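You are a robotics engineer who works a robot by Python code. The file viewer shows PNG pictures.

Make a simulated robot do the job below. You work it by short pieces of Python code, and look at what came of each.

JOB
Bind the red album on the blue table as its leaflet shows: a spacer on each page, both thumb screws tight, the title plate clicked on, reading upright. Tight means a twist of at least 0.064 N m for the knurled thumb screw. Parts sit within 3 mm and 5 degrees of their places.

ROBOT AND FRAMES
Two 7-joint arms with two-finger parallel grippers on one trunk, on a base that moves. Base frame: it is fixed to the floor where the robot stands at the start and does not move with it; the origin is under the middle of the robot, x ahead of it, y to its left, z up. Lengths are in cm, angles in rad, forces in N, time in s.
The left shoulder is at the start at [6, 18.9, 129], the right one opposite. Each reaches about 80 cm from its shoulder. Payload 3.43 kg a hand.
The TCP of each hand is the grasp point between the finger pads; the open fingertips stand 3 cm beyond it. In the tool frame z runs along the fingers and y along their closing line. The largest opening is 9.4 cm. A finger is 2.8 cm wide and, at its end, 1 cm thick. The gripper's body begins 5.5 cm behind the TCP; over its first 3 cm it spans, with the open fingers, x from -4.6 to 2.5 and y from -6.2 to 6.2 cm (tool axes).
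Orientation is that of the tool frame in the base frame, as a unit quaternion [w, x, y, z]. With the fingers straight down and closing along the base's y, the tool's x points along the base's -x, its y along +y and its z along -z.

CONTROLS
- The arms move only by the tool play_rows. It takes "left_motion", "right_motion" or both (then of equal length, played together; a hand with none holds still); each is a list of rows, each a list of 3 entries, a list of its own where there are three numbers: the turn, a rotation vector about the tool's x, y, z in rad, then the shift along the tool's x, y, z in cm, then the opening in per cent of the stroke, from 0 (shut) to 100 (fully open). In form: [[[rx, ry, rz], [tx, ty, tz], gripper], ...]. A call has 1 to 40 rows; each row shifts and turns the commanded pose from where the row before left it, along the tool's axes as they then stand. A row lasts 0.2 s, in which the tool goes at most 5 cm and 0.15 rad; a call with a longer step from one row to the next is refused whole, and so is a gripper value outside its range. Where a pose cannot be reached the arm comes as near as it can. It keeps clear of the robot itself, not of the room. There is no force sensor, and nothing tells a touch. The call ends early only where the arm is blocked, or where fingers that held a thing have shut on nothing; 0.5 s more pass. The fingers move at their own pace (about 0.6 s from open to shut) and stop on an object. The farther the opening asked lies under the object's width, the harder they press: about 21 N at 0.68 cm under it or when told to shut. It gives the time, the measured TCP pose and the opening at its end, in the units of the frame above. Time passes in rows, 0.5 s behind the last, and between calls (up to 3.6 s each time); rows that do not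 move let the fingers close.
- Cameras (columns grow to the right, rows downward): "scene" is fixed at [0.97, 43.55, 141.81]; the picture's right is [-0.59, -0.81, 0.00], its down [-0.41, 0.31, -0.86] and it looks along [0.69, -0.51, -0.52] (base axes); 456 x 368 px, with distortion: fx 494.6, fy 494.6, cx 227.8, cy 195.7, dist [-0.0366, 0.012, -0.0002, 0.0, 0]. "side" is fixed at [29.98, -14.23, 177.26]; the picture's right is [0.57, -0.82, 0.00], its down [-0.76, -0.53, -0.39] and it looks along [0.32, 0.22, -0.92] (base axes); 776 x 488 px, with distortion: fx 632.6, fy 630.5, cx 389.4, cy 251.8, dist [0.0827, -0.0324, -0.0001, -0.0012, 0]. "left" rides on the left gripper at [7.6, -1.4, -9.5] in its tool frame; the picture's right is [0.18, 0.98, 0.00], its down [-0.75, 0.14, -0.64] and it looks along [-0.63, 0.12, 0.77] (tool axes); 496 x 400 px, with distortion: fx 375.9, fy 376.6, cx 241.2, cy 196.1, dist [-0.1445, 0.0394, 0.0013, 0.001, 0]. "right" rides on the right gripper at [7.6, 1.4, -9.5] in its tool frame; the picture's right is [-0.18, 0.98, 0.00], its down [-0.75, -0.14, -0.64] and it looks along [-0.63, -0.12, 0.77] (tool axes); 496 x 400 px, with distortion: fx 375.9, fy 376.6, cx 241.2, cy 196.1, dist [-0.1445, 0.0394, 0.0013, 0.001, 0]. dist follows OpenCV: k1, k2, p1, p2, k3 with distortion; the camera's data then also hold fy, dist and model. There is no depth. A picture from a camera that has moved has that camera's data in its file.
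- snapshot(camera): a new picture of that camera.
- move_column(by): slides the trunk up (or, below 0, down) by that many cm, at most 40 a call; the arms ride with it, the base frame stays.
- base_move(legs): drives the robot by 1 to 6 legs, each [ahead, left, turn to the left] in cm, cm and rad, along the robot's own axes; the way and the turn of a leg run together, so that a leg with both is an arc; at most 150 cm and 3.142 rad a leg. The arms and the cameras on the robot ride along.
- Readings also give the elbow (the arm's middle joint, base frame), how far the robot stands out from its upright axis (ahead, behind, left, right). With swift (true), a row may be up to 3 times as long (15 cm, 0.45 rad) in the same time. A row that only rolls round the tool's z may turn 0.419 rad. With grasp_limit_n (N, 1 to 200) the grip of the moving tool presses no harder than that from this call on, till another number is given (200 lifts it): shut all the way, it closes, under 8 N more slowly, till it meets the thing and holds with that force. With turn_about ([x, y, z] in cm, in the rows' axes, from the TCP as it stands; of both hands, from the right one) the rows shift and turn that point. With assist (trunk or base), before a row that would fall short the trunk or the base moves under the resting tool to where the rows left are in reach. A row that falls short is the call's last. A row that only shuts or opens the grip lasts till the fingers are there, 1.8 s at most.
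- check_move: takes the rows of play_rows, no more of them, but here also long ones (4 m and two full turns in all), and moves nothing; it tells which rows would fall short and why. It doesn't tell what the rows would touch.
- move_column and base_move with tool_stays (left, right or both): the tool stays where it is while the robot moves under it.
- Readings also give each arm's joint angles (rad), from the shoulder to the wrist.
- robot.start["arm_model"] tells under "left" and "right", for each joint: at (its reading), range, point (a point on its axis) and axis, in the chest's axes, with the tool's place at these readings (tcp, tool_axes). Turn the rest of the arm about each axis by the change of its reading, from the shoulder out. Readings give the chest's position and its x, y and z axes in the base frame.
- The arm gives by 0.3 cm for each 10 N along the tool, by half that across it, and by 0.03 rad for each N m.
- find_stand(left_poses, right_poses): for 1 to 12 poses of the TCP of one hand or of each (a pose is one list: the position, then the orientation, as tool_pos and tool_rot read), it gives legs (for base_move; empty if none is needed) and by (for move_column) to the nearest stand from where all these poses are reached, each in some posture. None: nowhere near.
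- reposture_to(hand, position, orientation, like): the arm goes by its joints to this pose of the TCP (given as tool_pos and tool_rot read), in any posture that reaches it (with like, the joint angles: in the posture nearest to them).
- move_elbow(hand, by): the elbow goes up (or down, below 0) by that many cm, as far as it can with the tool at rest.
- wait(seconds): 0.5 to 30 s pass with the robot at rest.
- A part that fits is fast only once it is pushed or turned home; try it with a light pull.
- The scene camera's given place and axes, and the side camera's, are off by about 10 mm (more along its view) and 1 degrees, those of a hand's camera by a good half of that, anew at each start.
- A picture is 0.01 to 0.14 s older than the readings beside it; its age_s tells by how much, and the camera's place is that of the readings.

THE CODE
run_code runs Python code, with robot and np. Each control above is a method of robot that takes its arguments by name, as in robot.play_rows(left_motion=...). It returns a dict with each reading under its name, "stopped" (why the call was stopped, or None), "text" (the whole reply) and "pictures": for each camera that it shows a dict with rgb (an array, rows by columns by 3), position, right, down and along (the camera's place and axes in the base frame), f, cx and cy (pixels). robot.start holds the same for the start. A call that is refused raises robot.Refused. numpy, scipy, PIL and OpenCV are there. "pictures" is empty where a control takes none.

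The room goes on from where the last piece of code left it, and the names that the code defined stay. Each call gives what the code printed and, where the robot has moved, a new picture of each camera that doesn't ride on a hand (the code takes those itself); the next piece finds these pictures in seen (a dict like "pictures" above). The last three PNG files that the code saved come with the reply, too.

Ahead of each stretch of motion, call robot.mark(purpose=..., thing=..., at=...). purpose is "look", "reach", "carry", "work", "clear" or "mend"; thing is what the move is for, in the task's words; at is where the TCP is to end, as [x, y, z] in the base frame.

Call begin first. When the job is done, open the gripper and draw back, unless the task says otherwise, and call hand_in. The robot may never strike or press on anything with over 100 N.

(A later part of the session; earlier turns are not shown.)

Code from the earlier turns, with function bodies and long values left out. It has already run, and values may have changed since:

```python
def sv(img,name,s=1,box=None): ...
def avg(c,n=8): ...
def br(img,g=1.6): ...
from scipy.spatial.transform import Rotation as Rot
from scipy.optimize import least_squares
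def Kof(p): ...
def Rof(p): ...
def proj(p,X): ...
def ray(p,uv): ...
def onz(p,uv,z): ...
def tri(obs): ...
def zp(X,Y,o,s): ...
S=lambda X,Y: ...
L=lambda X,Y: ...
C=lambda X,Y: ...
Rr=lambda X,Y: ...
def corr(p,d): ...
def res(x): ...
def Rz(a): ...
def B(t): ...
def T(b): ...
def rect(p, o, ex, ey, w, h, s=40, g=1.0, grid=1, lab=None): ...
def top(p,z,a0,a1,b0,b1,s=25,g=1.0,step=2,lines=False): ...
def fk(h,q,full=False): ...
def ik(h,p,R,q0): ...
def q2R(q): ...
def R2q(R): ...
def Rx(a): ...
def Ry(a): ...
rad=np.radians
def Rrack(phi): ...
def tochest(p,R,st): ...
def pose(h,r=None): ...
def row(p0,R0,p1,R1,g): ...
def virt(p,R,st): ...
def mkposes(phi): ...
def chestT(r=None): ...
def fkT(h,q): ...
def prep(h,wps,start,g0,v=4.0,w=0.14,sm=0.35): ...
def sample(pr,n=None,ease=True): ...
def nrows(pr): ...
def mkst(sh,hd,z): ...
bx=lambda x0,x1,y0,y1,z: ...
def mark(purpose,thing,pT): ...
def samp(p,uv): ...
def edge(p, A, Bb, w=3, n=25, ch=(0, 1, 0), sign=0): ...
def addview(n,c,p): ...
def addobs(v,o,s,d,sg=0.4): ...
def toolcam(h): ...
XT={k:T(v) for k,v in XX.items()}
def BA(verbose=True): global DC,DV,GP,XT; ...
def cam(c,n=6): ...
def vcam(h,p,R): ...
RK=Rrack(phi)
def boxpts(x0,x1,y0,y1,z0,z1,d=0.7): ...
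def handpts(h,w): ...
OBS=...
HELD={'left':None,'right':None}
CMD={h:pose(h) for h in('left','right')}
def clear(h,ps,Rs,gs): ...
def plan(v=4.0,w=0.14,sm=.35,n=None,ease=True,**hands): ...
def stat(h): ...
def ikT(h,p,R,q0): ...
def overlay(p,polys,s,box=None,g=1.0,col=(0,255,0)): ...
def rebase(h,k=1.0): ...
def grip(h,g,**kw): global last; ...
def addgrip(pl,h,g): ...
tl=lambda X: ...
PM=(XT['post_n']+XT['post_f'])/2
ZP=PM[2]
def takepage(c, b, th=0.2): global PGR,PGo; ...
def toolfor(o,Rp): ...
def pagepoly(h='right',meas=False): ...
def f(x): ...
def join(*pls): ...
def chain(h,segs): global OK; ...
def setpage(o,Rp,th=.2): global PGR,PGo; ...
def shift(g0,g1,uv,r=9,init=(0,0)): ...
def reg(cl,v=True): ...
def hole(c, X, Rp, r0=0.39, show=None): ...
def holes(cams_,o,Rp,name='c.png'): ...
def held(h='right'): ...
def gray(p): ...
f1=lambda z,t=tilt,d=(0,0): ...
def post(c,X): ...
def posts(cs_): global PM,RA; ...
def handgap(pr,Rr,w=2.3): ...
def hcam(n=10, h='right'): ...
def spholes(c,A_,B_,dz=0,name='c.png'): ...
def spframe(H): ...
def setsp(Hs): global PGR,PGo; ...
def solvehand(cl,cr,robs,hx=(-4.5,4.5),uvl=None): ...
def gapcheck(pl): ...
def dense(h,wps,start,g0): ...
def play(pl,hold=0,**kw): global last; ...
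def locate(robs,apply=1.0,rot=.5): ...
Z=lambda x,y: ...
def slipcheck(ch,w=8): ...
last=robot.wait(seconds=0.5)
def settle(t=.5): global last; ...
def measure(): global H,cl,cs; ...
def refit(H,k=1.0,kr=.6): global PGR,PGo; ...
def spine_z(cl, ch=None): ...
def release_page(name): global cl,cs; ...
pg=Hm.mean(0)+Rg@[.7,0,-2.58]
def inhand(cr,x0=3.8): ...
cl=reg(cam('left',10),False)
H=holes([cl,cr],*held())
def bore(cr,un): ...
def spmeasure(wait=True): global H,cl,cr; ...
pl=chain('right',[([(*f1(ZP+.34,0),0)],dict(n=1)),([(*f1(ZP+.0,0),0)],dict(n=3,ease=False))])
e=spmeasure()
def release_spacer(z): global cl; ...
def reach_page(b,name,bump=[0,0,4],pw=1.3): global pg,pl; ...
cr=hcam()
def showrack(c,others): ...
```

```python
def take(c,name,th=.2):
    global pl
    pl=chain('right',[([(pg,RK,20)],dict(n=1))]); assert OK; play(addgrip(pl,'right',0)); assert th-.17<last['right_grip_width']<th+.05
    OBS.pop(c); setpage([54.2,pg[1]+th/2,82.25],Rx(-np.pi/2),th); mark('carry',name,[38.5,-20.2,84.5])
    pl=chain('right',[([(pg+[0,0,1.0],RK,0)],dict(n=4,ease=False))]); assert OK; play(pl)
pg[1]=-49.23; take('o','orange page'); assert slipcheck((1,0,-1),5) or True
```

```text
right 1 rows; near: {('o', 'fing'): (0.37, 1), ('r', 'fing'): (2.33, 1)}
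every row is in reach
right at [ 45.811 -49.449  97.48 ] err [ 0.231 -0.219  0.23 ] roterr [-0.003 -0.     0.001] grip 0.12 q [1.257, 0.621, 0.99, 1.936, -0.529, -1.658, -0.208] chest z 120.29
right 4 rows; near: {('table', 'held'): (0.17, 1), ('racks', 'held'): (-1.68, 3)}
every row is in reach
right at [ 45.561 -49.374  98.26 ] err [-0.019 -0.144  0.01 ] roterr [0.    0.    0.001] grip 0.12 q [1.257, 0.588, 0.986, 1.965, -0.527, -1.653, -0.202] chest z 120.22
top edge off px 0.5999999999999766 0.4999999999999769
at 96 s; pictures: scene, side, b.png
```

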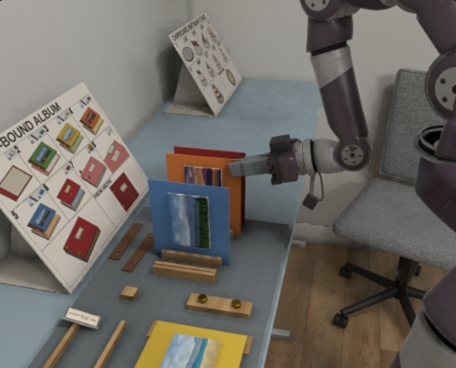

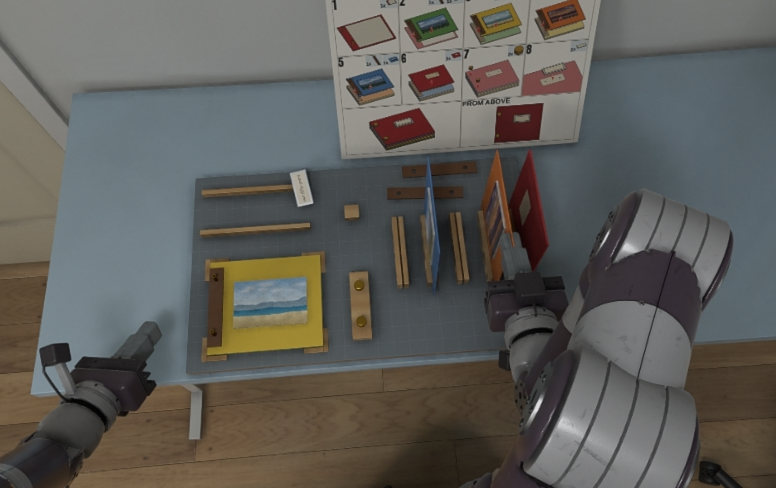

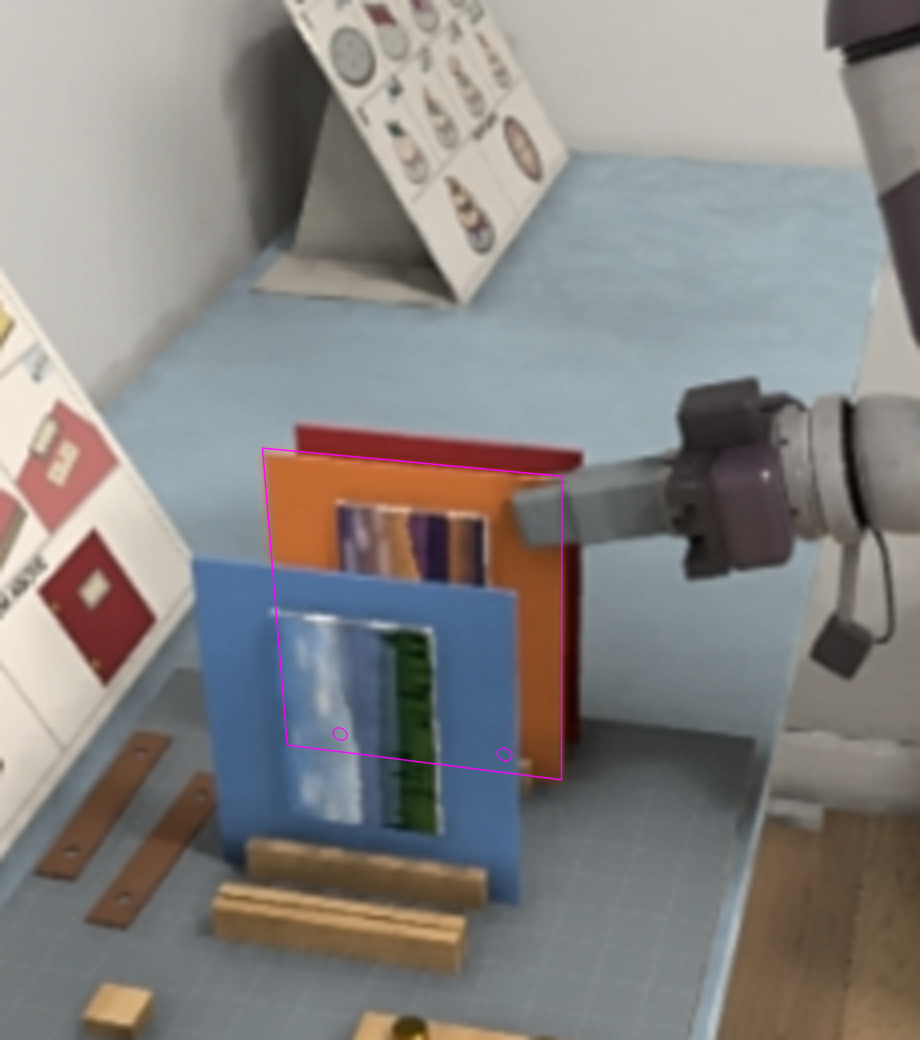

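```python
pl=chain('right',[([(pg+[0,.05,2.8],RK,0)],dict(n=5,ease=False))]); assert OK; play(pl)
assert slipcheck((1,0,-1),4)
cl=reg(cam('left',10),False); cs=cam('side'); posts([cl,cs])
OBS['album']=(39.6,55,-21.9,-4,80,82.45)
ph,Rh=f1(ZP+1.1); b=pg[1]
pl=chain('right',[([(pg+[.5,0,5],RK,0),([49,b+.5,113.5],Rx(rad(10))@RK,0),([49,b+3,115.3],Rx(rad(35))@RK,0),([47,-38,111],Rx(rad(55))@RK,0),([43.5,-27,101.5],Rx(rad(78))@RK,0),(ph+[0,0,3.5],Rh,0),(ph,Rh,0)],dict(sm=.45,v=3.6))]); gapcheck(pl); assert OK
c_=clear('right',*pl['right'][1:],[0]*40); assert all(v[0]>1.5 for k,v in c_.items() if k[0] in 'br')
play(pl); e=measure()
```

```text
right 5 rows; near: {('table', 'held'): (1.23, 1), ('racks', 'held'): (-1.12, 1)}
every row is in reach
right at [ 45.858 -49.281  99.95 ] err [ 0.278 -0.101 -0.1  ] roterr [0.    0.    0.001] grip 0.12 q [1.255, 0.524, 0.965, 2.025, -0.527, -1.63, -0.188] chest z 120.22
top edge off px 0.9999999999999787 1.0999999999999783
post_n [42.865 -5.32  83.72 ] [array([42.855, -5.3  , 83.72 ]), array([42.865, -5.3  , 83.72 ])]
post_f [51.863 -5.32  83.722] [array([51.873, -5.31 , 83.722]), array([51.893, -5.32 , 83.722])]
right 20 rows; near: {('racks', 'held'): (1.37, 1), ('b', 'held'): (1.26, 6), ('posts', 'held'): (0.86, 20), ('table', 'body'): (2.25, 20), ('album', 'fing'): (2.2, 20), ('album', 'held'): (2.07, 20)}
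every row is in reach
gap to left hand 12.45362381686185
Traceback (most recent call last):
  File "code64", line 8, in <module>
    c_=clear('right',*pl['right'][1:],[0]*40); assert all(v[0]>1.5 for k,v in c_.items() if k[0] in 'br')
                                                      ~~~^^^^^^^^^^^^^^^^^^^^^^^^^^^^^^^^^^^^^^^^^^^^^^^^
AssertionError
at 97 s; pictures: scene, side, b.png
```

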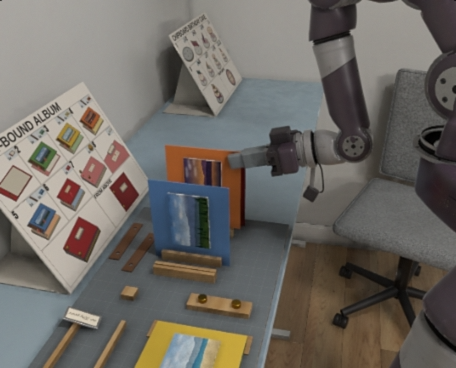

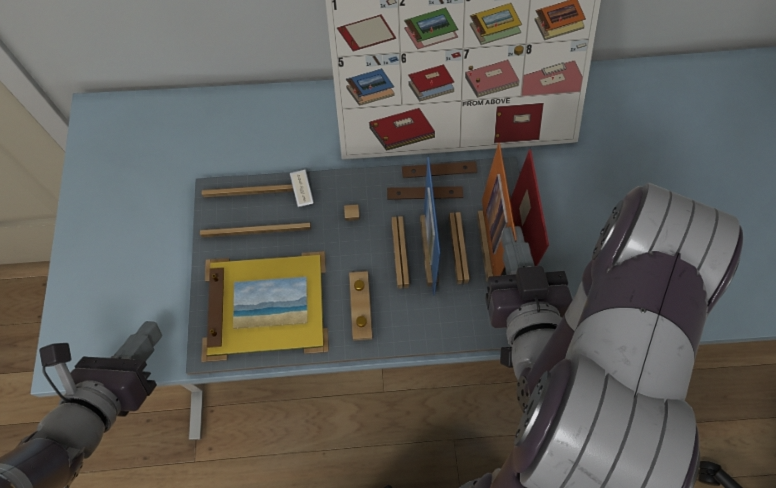

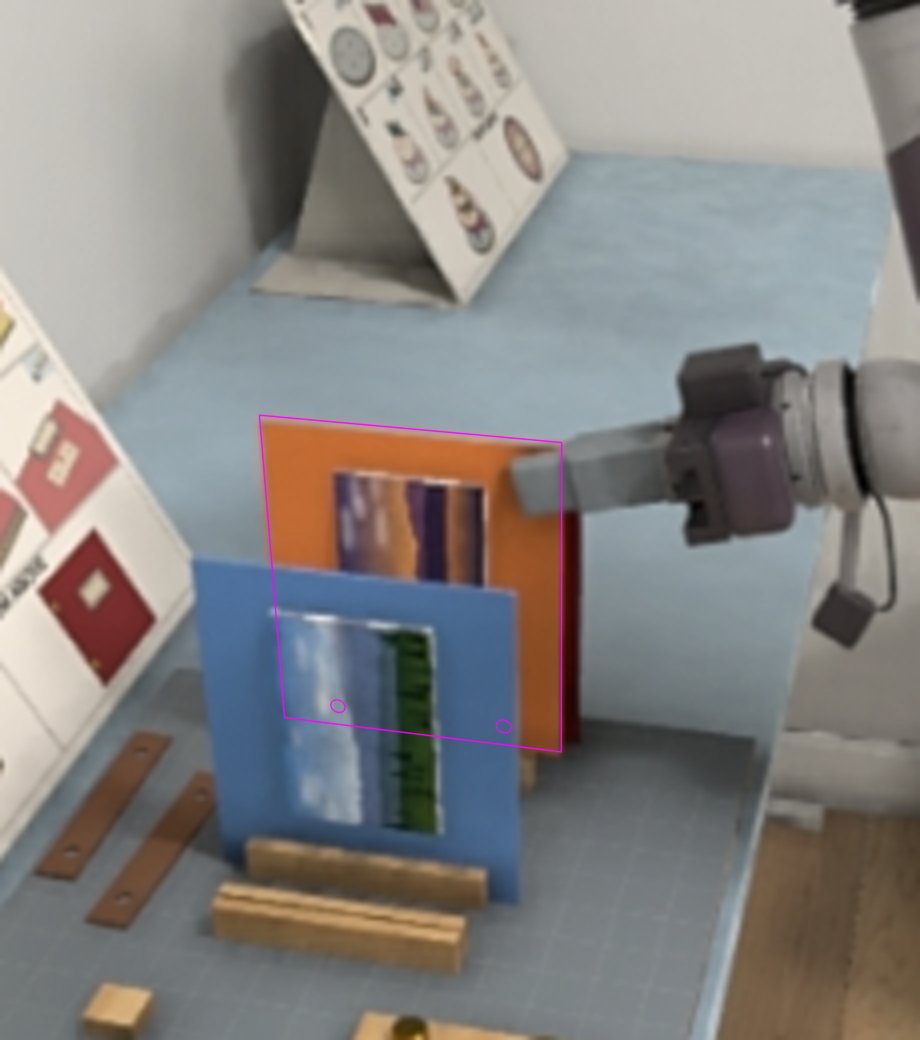

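```python
o,Rp=held(); setpage(o+[-.1,0,-.2],Rp)
ph,Rh=f1(ZP+1.1)
pl=chain('right',[([(pg+[.5,0,5],RK,0),([49,b+.5,115],Rx(rad(10))@RK,0),([49,b+3,116.5],Rx(rad(35))@RK,0),([47,-38,111.5],Rx(rad(55))@RK,0),([43.5,-27,101.5],Rx(rad(78))@RK,0),(ph+[0,0,3.5],Rh,0),(ph,Rh,0)],dict(sm=.45,v=3.6))]); assert OK
c_=clear('right',*pl['right'][1:],[0]*40); assert all(v[0]>1.5 for k,v in c_.items() if k[0] in 'br')
play(pl); e=measure()
refit(H,.85)
pl=chain('right',[([(*f1(ZP+.38),0)],dict(n=3))]); assert OK; play(pl)
e=measure(); print(e)
```

```text
right 21 rows; near: {('racks', 'held'): (1.15, 1), ('b', 'held'): (2.26, 7), ('posts', 'held'): (0.86, 21), ('table', 'body'): (2.15, 21), ('album', 'fing'): (2.18, 21), ('album', 'held'): (2.07, 21)}
every row is in reach
right at [ 38.914 -20.504  85.91 ] err [ 0.087 -0.06  -0.136] roterr [ 0.    -0.001  0.   ] grip 0.12 q [-0.351, 1.037, 1.417, 0.983, 0.819, -1.754, 1.7] chest z 119.77
hole [42.751 -5.417 84.645] vs post [-0.107 -0.117  0.925] [array([0., 0.]), array([-0., -0.])] [np.float64(0.329), np.float64(0.354)]
hole [51.739 -5.381 84.579] vs post [-0.142 -0.067  0.857] [array([0. , 0.1]), array([-0., -0.])] [np.float64(0.329), np.float64(0.344)]
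dist 8.98760599138647
right 3 rows; near: {('album', 'fing'): (1.62, 3), ('table', 'body'): (2.09, 3), ('posts', 'held'): (0.29, 3), ('album', 'held'): (1.5, 3)}
every row is in reach
right at [ 38.891 -20.421  85.4  ] err [ 0.015 -0.083 -0.067] roterr [-0.001 -0.     0.007] grip 0.12 q [-0.354, 1.07, 1.405, 0.958, 0.82, -1.756, 1.696] chest z 119.7
hole [42.79  -5.259 84.155] vs post [-0.068  0.041  0.435] [array([0. , 0.1]), array([-0., -0.])] [np.float64(0.335), np.float64(0.355)]
hole [51.781 -5.227 84.145] vs post [-0.1    0.087  0.423] [array([0. , 0.2]), array([-0. , -0.1])] [np.float64(0.335), np.float64(0.349)]
dist 8.990535039879946
0.13202559531655841
at 104 s; pictures: scene, side, c.png
```

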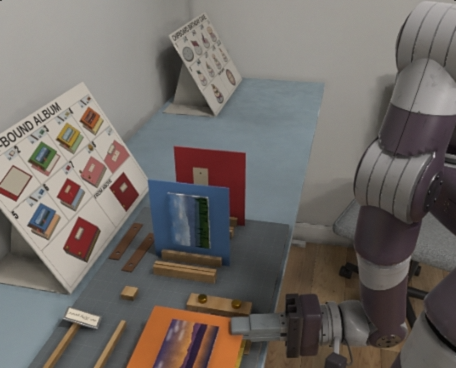

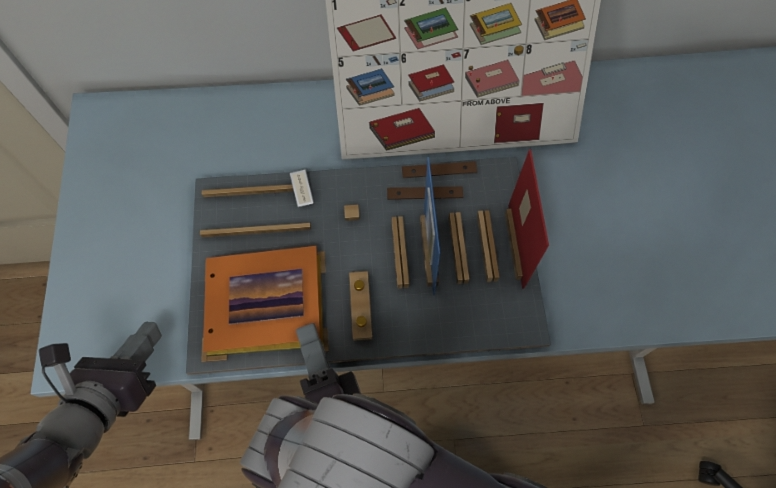

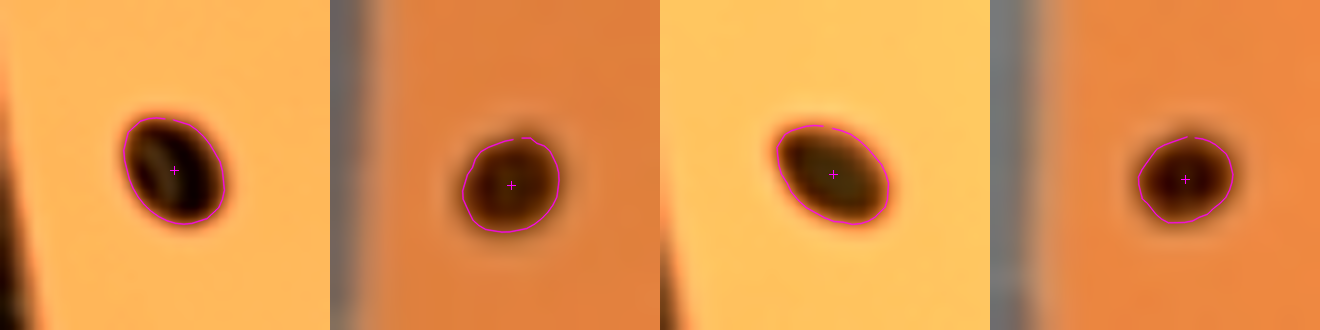

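```python
refit(H,.75,.5)
pl=chain('right',[([(*f1(ZP+.33),0)],dict(n=1)),([(*f1(ZP-.3),0)],dict(n=3,ease=False))]); assert OK; play(pl)
cl=reg(cam('left',10),False); print(spine_z(cl)); sv(overlay(cl,pagepoly(),5,(260,0,420,265),1.0,(255,0,255)),'a.png')
```

```text
right 4 rows; near: {('album', 'fing'): (0.93, 4), ('table', 'body'): (2.07, 1), ('posts', 'held'): (-0.25, 4), ('album', 'held'): (0.78, 4), ('table', 'fing'): (2.02, 4), ('table', 'held'): (2.18, 4)}
every row is in reach
right at [ 38.86  -20.396  84.92 ] err [-0.04  -0.031  0.175] roterr [ 0.013 -0.001 -0.005] grip 0.12 q [-0.363, 1.107, 1.389, 0.925, 0.841, -1.749, 1.703] chest z 119.71
5.199999999999935
at 105 s; pictures: scene, side, a.png
```

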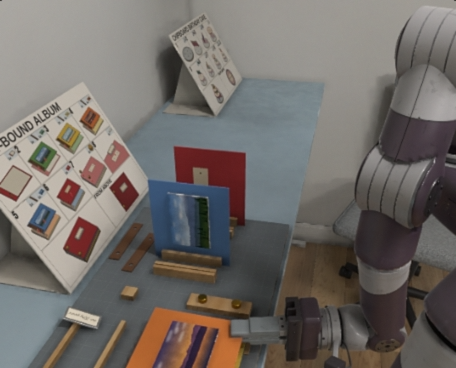

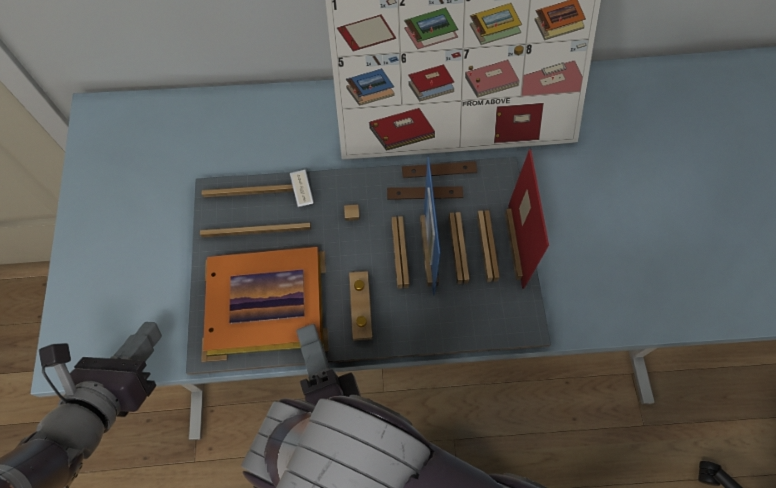

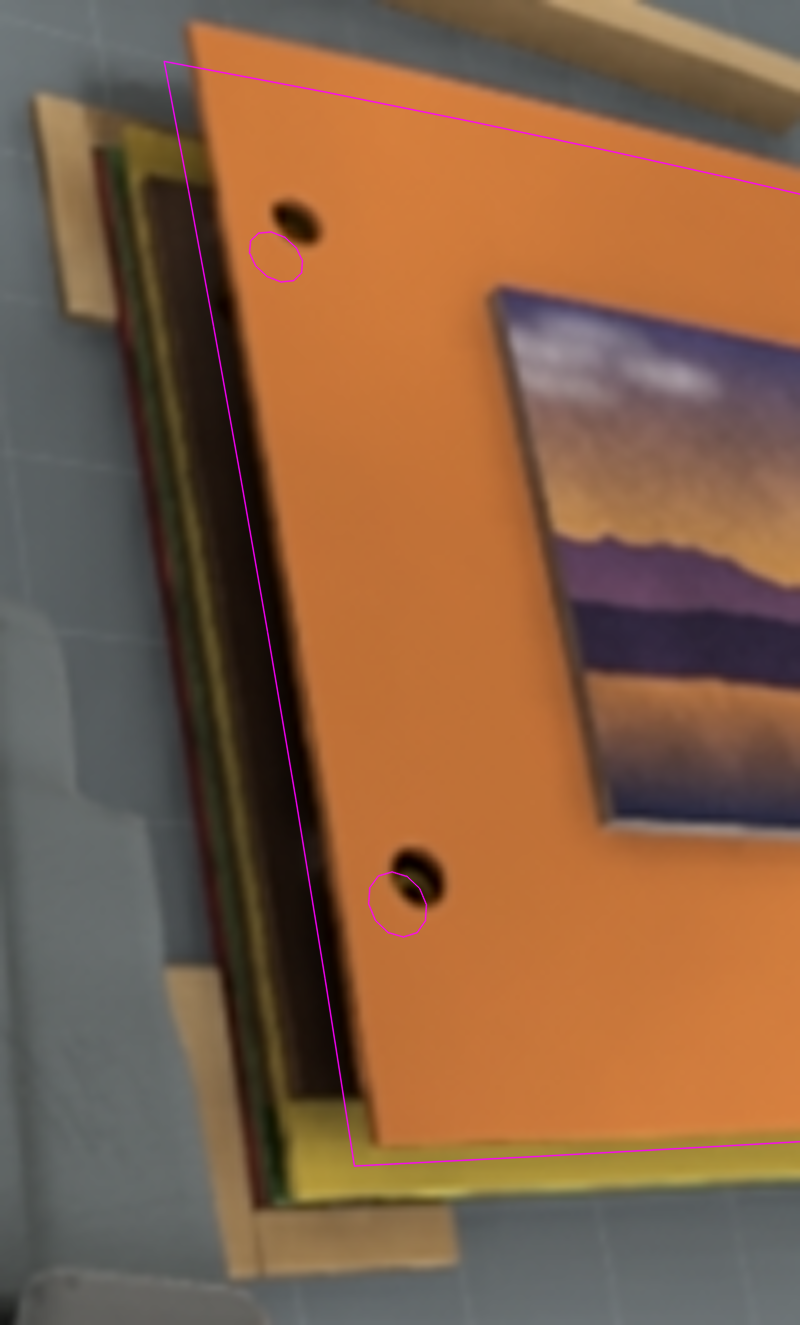

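```python
cs=cam('side'); o,Rp=held(); H=holes([cl,cs],o+[0,0,.5],Rp)
```

```text
hole [43.016 -5.246 83.911] vs post [0.158 0.054 0.191] [array([0. , 0.1]), array([-0., -0.])] [np.float64(0.343), np.float64(0.356)]
hole [52.02  -5.32  83.953] vs post [ 0.14  -0.006  0.232] [array([0. , 0.1]), array([-0., -0.])] [np.float64(0.331), np.float64(0.345)]
dist 9.00413018713206
at 105 s; pictures: c.png
```

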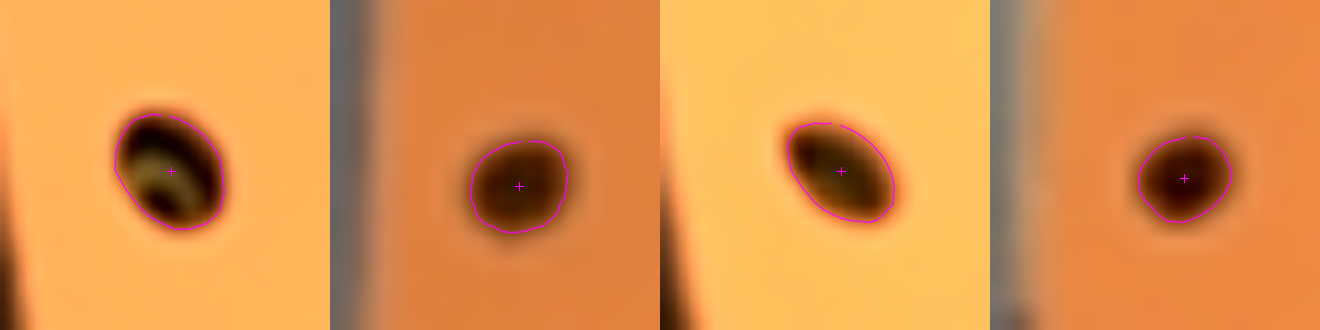

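```python
d=(-.13,-.01)
pl=chain('right',[([(*f1(ZP-.1,d=d),0)],dict(n=3,ease=False))]); assert OK; play(pl)
cl=reg(cam('left',10),False); print(spine_z(cl)); sv(overlay(cl,pagepoly(),5,(260,0,420,265),1.0,(255,0,255)),'a.png')
cs=cam('side'); o,Rp=held(); H=holes([cl,cs],o+[0,0,.2],Rp)
```

```text
right 3 rows; near: {('table', 'fing'): (2.05, 1), ('album', 'fing'): (0.96, 1), ('table', 'body'): (2.09, 1), ('table', 'held'): (2.21, 1), ('posts', 'held'): (-0.26, 1), ('album', 'held'): (0.81, 1)}
every row is in reach
right at [ 38.778 -20.355  84.88 ] err [ 0.007  0.02  -0.065] roterr [-0.001  0.003 -0.001] grip 0.12 q [-0.368, 1.098, 1.395, 0.935, 0.843, -1.745, 1.7] chest z 119.7
0.6999999999999513
hole [42.855 -5.283 83.672] vs post [-0.003  0.017 -0.048] [array([-0. , -0.1]), array([0., 0.])] [np.float64(0.36), np.float64(0.348)]
hole [51.852 -5.356 83.685] vs post [-0.028 -0.043 -0.037] [array([-0. , -0.2]), array([0. , 0.1])] [np.float64(0.354), np.float64(0.342)]
dist 8.997639893966001
at 106 s; pictures: scene, side, a.png, c.png
```

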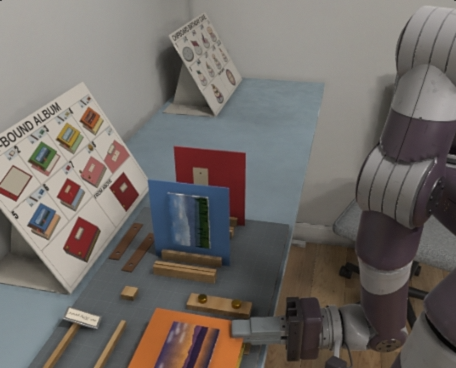

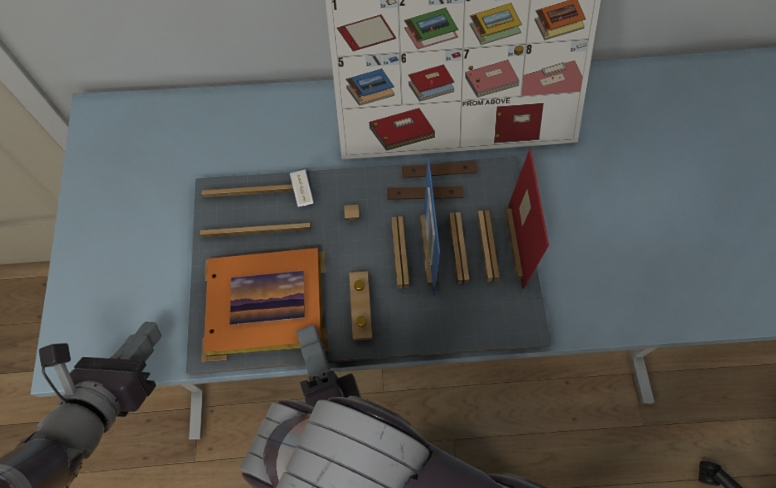

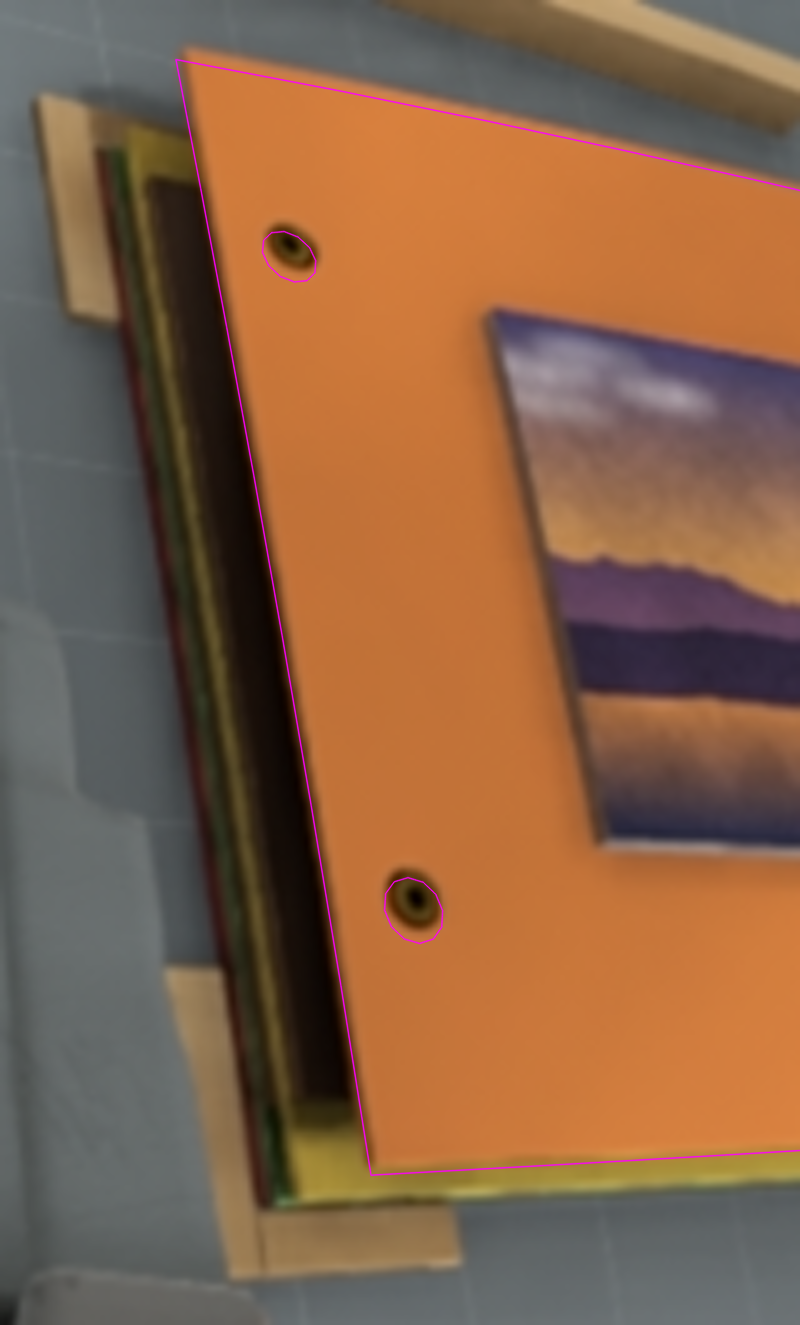

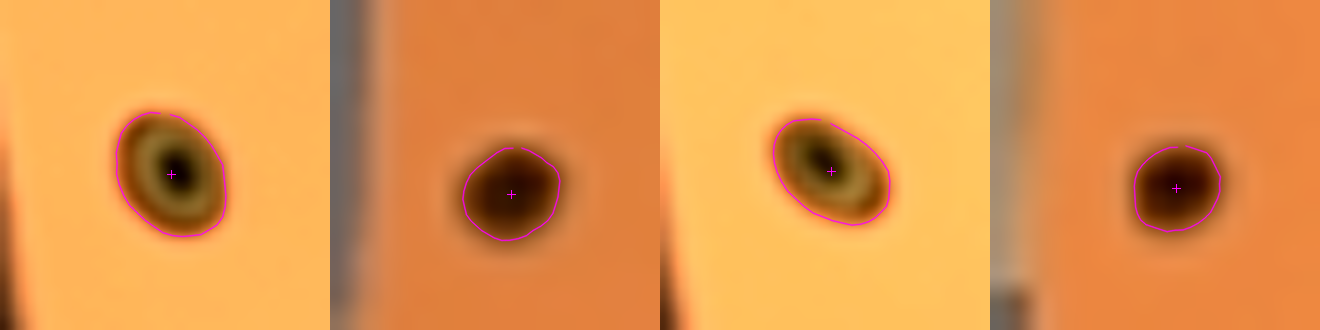

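```python
p1,R1=f1(82.66,d=d)
pl=chain('right',[([(p1,R1,0)],dict(n=3,ease=False))]); assert OK; play(pl)
cl=reg(cam('left',6),False); e=spine_z(cl); print(e); sv(overlay(cl,pagepoly(),4,(255,0,496,265),1.0,(255,0,255)),'b.png'); assert e<4
release_page('orange page')
cc=cam('scene')
for u,v in [((342,158),(69,293)),((528.5,49),(94.5,143.5)),((340.5,62),(15,215))]: print(T(tri([(cs,u),(cc,v)])[0]))
def fitsheet(cams_,o,ch,edges=(0,1,2,3),w=4):
    x=np.r_[o,0.]
    for it in range(2):
        Q=np.array([[-7.55,1.15,0],[7.55,1.15,0],[7.55,-16.4,0],[-7.55,-16.4,0],[-7.55,1.15,0]]); ob=[]
        for c,es in cams_:
            for i in es:
                q=Q@Rz(x[3]).T+x[:3]; uv,_=edge(c,q[i]*.85+q[i+1]*.15,q[i]*.15+q[i+1]*.85,w=w,ch=ch); ob+=[(T(c['position']),T(ray(c,u)),i) for u in uv]
        def f(y):
            r=[]
            for P_,d_,i in ob:
                X=(P_+d_*(y[2]-P_[2])/d_[2]-y[:3])@Rz(y[3]); r.append([X[1]-1.15,X[0]-7.55,X[1]+16.4,X[0]+7.55][i])
            return r
        s=least_squares(f,x,loss='soft_l1',f_scale=.05); x=s.x
    print('sheet',x,'vs posts',x[:3]-PM,[round(float(np.median(s.fun[k*25:k*25+25])),2) for k in range(len(ob)//25)]); return x
fitsheet([(cl,(1,2)),(cs,(0,1,2))],[PM[0],PM[1],82.6],(1,-1,0))
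```

```text
right 3 rows; near: {('table', 'fing'): (1.26, 3), ('album', 'fing'): (0.31, 3), ('table', 'body'): (2.03, 3), ('table', 'held'): (1.41, 3), ('posts', 'held'): (-0.26, 3), ('album', 'held'): (0.01, 3)}
every row is in reach
right at [ 38.778 -20.355  83.94 ] err [ 0.007  0.02  -0.044] roterr [-0.002  0.002 -0.   ] grip 0.12 q [-0.368, 1.145, 1.375, 0.901, 0.841, -1.742, 1.691] chest z 119.7
-0.5000000000000444
right 6 rows; near: {('table', 'fing'): (1.07, 1), ('album', 'fing'): (0.12, 1), ('table', 'body'): (2.1, 1)}
every row is in reach
right at [ 35.956 -21.986  84.26 ] err [ 0.086 -0.011  0.026] roterr [-0.004  0.005 -0.   ] grip 0.78 q [-0.49, 1.131, 1.435, 0.925, 0.97, -1.752, 1.77] chest z 119.7
post_n [42.858 -5.3   83.72 ] [array([42.848, -5.3  , 83.72 ]), array([42.858, -5.28 , 83.72 ])]
post_f [51.88  -5.313 83.722] [array([51.86 , -5.303, 83.722]), array([51.87 , -5.313, 83.722])]
[ 73.997 -26.435  80.275]
[ 82.087 -57.96   95.676]
[ 82.294 -27.735  95.478]
sheet [47.323 -5.394 82.602 -0.015] vs posts [-0.035 -0.094 -1.118] [-0.01, 0.0, 0.04, 0.02, -0.05]
at 108 s; pictures: scene, side, b.png, a.png
```

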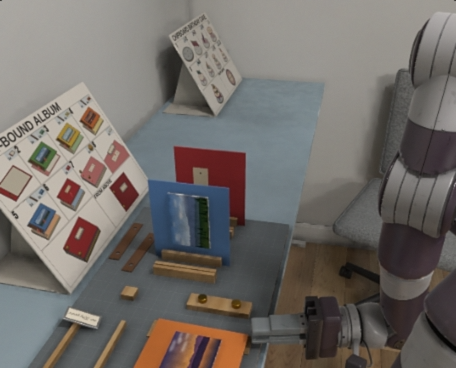

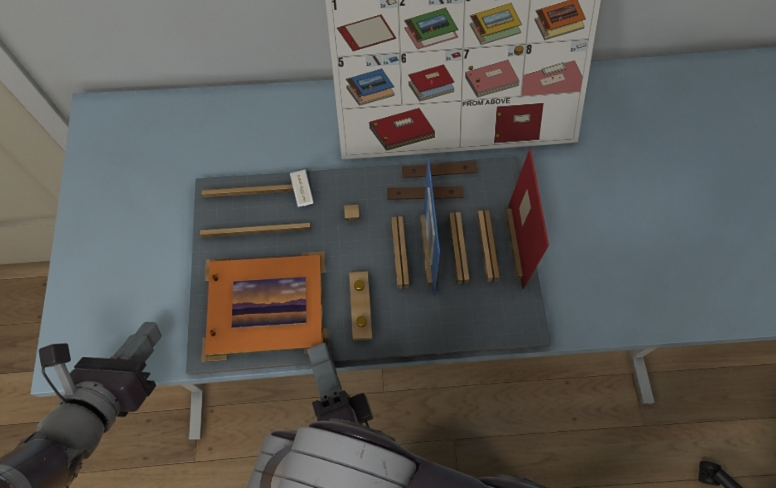

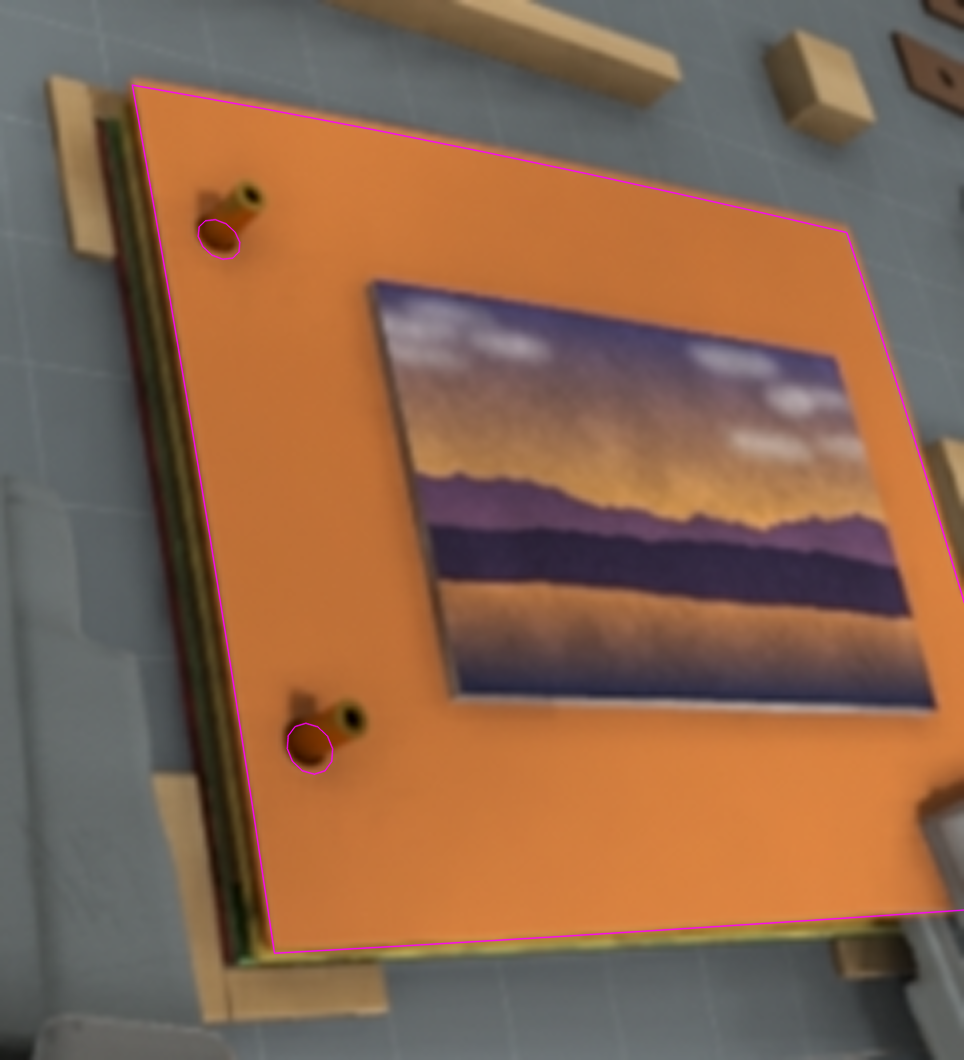

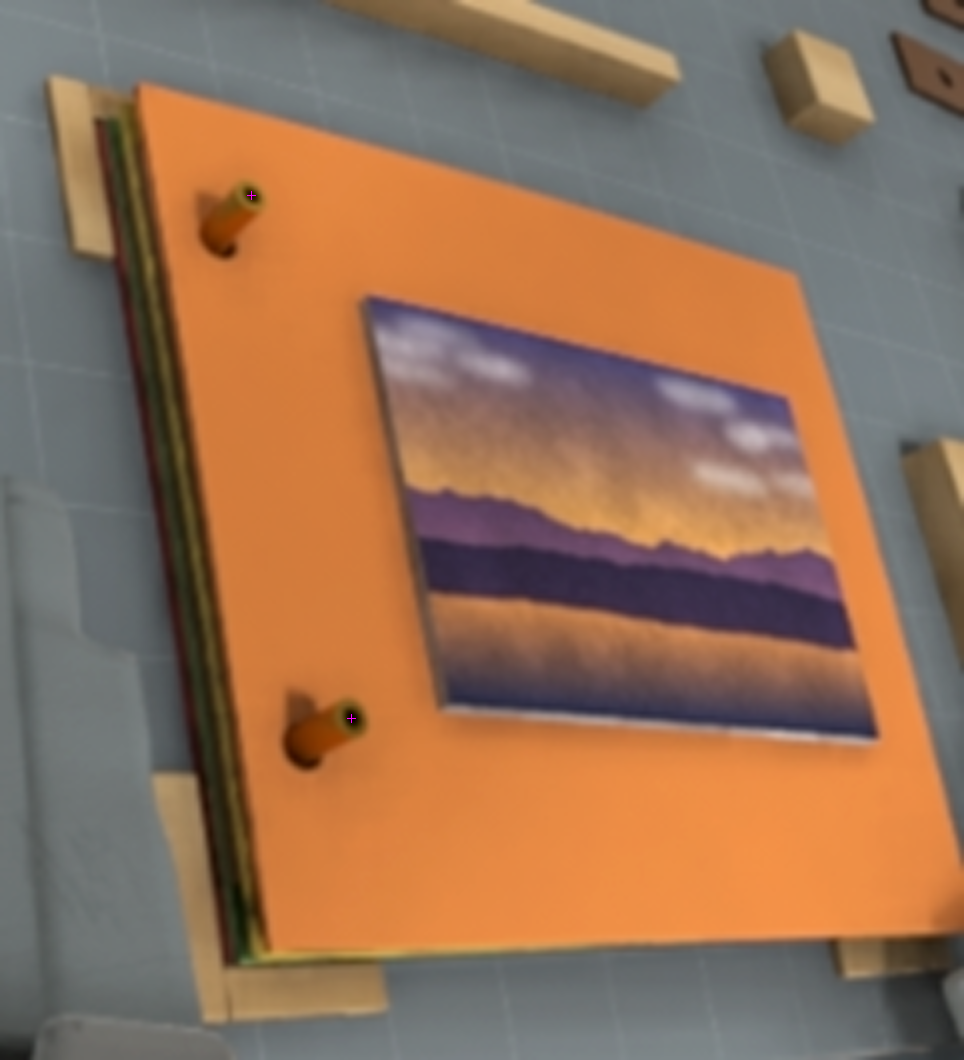

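```python
OBS['album']=(39.6,55,-21.9,-4,80,82.9)
Hs=np.array([XT['sp3_a'],XT['sp3_b']]); Hs[:,2]=81.42; Rg=spframe(Hs); pg=Hs.mean(0)+Rg@[.7,0,-2.7]; hv=pg+[0,0,2.4]
p0,R0=CMD['right']; mid=np.array([60,-28,90.])
pl=chain('right',[([(p0+[1.5,-.5,6],R0,15),(mid,Rg,45,'j',[0,0,9])],dict(sm=.6,w=.13))]); assert OK
c_=clear('right',*pl['right'][1:],[45]*40); assert min([9]+[v[0] for k,v in c_.items() if v[1]>1])>1.5
mark('reach','spacer',pg); play(pl)
def basestep(da):
    global last
    c0,A0=chestT(); v=A0.T@np.array([da[0],da[1],0]); xy0=np.array(last['robot x, y, heading'])
    last=robot.base_move(legs=[[float(v[0]),float(v[1]),float(da[2]) if len(da)>2 else 0.]]); xy1=np.array(last['robot x, y, heading']); print(last['stopped'],last.get('cut short'),xy0,xy1)
    b0,b1=T([xy0[0],xy0[1],0]),T([xy1[0],xy1[1],0]); Rd=Rz(xy1[2]-xy0[2]); print('moved',b1-b0)
    for h in CMD: CMD[h]=(b1+Rd@(CMD[h][0]-b0),Rd@CMD[h][1]); stat(h)
home=np.array(last['robot x, y, heading'])
basestep([4.3,0])
pl=chain('right',[([([69,-32.5,88],Rg,45),(hv+[0,2,.3],Rg,45),(hv,Rg,45)],dict(sm=.5,v=3))])
```

```text
right 16 rows; near: {('table', 'fing'): (2.09, 1), ('album', 'fing'): (0.91, 1)}
every row is in reach
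right at [ 60.078 -28.071  90.09 ] err [ 0.078 -0.071  0.09 ] roterr [-0.004  0.     0.002] grip 4.3 q [0.466, 1.288, -0.239, 1.408, -0.003, 0.682, 1.806] chest z 120.14
None None [ 14.5   -26.89    1.392] [ 17.87  -24.05    1.399]
moved [4.407 0.063 0.   ]
left at [45.052  3.289 88.16 ] err [ 0.056 -0.114 -0.024] roterr [-0.     0.    -0.006] grip 0.0 q [-0.204, 1.134, 0.48, 1.168, 2.075, 0.84, 0.637] chest z 120.22
right at [ 64.386 -28.017  89.9  ] err [-0.005 -0.541 -0.1  ] roterr [-0.004  0.003 -0.005] grip 4.3 q [0.464, 1.288, -0.237, 1.412, -0.003, 0.681, 1.808] chest z 120.22
right 8 rows; near: {('leaflet', 'fing'): (1.5, 8), ('b', 'body'): (2.37, 5), ('table', 'fing'): (2.47, 8)}
every row is in reach
at 115 s; pictures: scene, side
```

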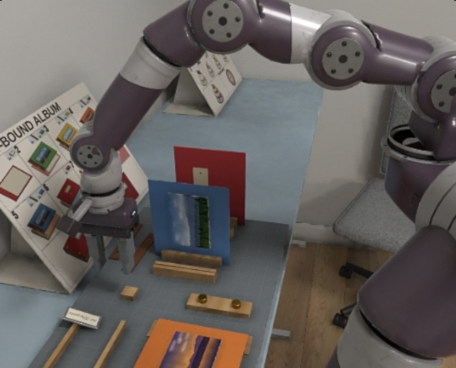

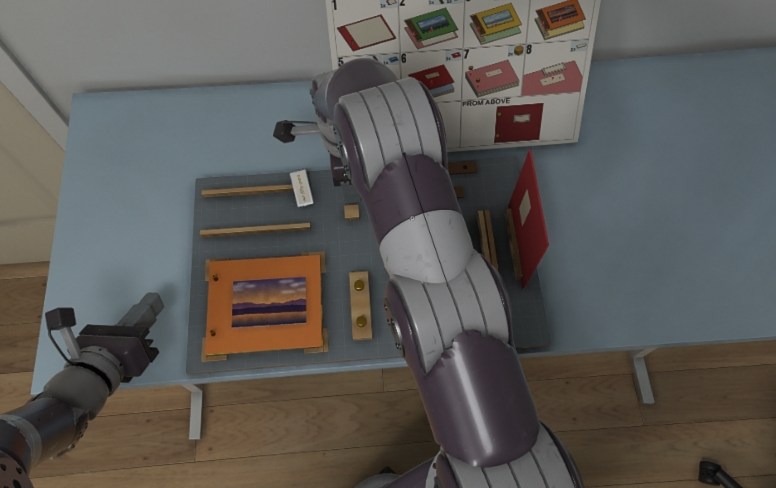

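```python
CMD['right']=(mid+[4.4,0,0],Rot.from_rotvec([-.002,0,.001]).as_matrix()@Rg)
pl=chain('right',[([([69,-32.5,88],Rg,42),(hv+[0,2,.3],Rg,38),(hv,Rg,38)],dict(sm=.5,v=3))]); assert OK; play(pl); settle()
cr=hcam(); sv(overlay(cr,[Hs[0],Hs[1]],2.5,None,1.2,(255,0,255)),'a.png')
H=spholes(cr,Hs[0],Hs[1])
```

```text
right 7 rows; near: {('leaflet', 'fing'): (1.78, 7), ('b', 'body'): (2.34, 4), ('table', 'fing'): (2.47, 7)}
every row is in reach
right at [ 69.753 -42.632  86.44 ] err [ 0.103 -0.149 -0.08 ] roterr [0.003 0.004 0.002] grip 3.63 q [0.754, 1.499, -0.244, 1.059, 0.002, 0.826, 1.515] chest z 120.19
[[ 69.517 -38.554  81.467]
 [ 69.435 -47.554  81.467]] [(array([232.787,  18.121]), np.float64(0.37668029230005734)), (array([264.14 , 198.413]), np.float64(0.36832900592289886))]
at 117 s; pictures: scene, side, a.png, c.png
```

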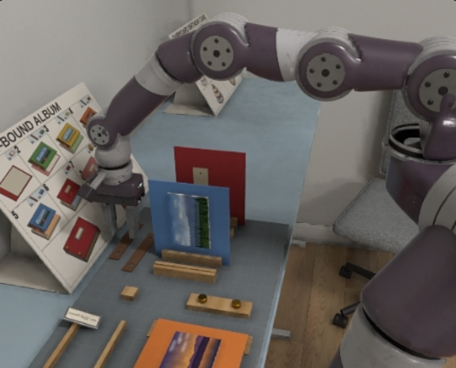

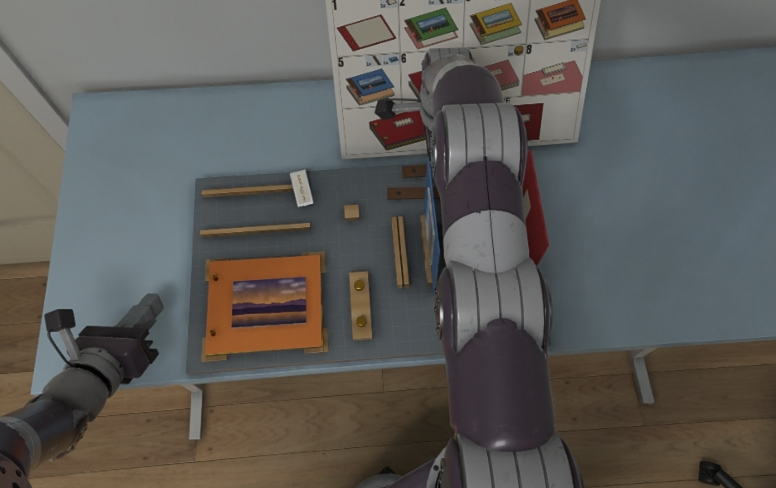

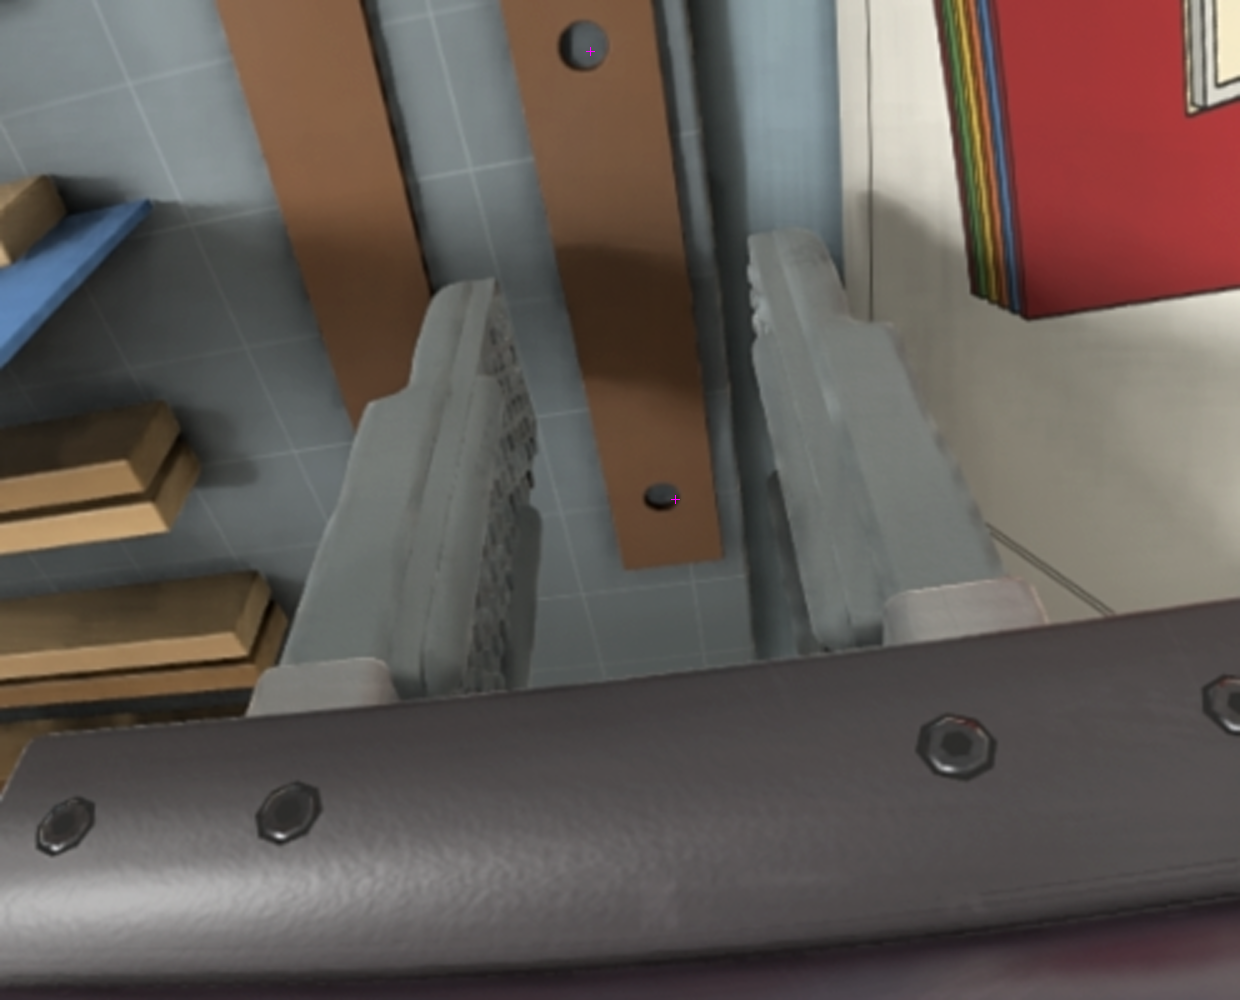

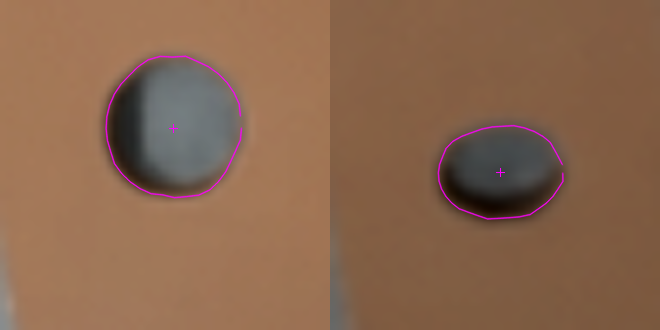

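```python
Rg=spframe(H); pg=H.mean(0)+Rg@[.7,0.0,-2.72]; print(pg)
pl=chain('right',[([(pg+[0,0,.9],Rg,30),(pg,Rg,30)],dict(n=4,sm=0))]); assert OK; play(addgrip(pl,'right',0))
cr=hcam(); sv(overlay(cr,[],2,None,1.2),'a.png')
assert 1.9<last['right_grip_width']<2.3
setsp(inhand(cr)); mark('carry','spacer',[46.6,-5.3,85.7])
pl=chain('right',[([(pg+[0,0,3],Rg,0),([69,-32.5,88.5],Rg,0),([62,-22,90],Rz(rad(30))@Rg,0)],dict(sm=.4,v=3.5))]); assert OK; play(pl)
cr=hcam(); setsp(inhand(cr)); cr_plate2=cr; sv(overlay(cr,[],2.5,None,1.0),'b.png')
```

```text
[ 69.482 -42.354  84.187]
right 4 rows; near: {('table', 'fing'): (0.14, 4), ('leaflet', 'fing'): (1.03, 4)}
every row is in reach
right at [ 69.497 -42.345  84.24 ] err [0.015 0.009 0.053] roterr [-0.003  0.001  0.005] grip 2.1 q [0.747, 1.552, -0.232, 1.011, 0.0, 0.81, 1.536] chest z 120.19
in hand [[ 3.653 -0.008  2.829]
 [-5.347 -0.041  2.829]]
right 9 rows; near: {('table', 'fing'): (0.96, 1), ('leaflet', 'fing'): (1.76, 1), ('table', 'held'): (0.88, 1), ('leaflet', 'held'): (2.5, 1), ('b', 'body'): (2.18, 3)}
every row is in reach
right at [ 62.033 -22.098  90.15 ] err [ 0.033 -0.098  0.15 ] roterr [-0.003  0.    -0.002] grip 2.1 q [0.339, 1.223, -0.136, 1.391, -0.002, 0.66, 1.433] chest z 120.11
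in hand [[ 3.646 -0.012  2.834]
 [-5.353 -0.045  2.834]]
at 122 s; pictures: scene, side, a.png, c.png, b.png
```

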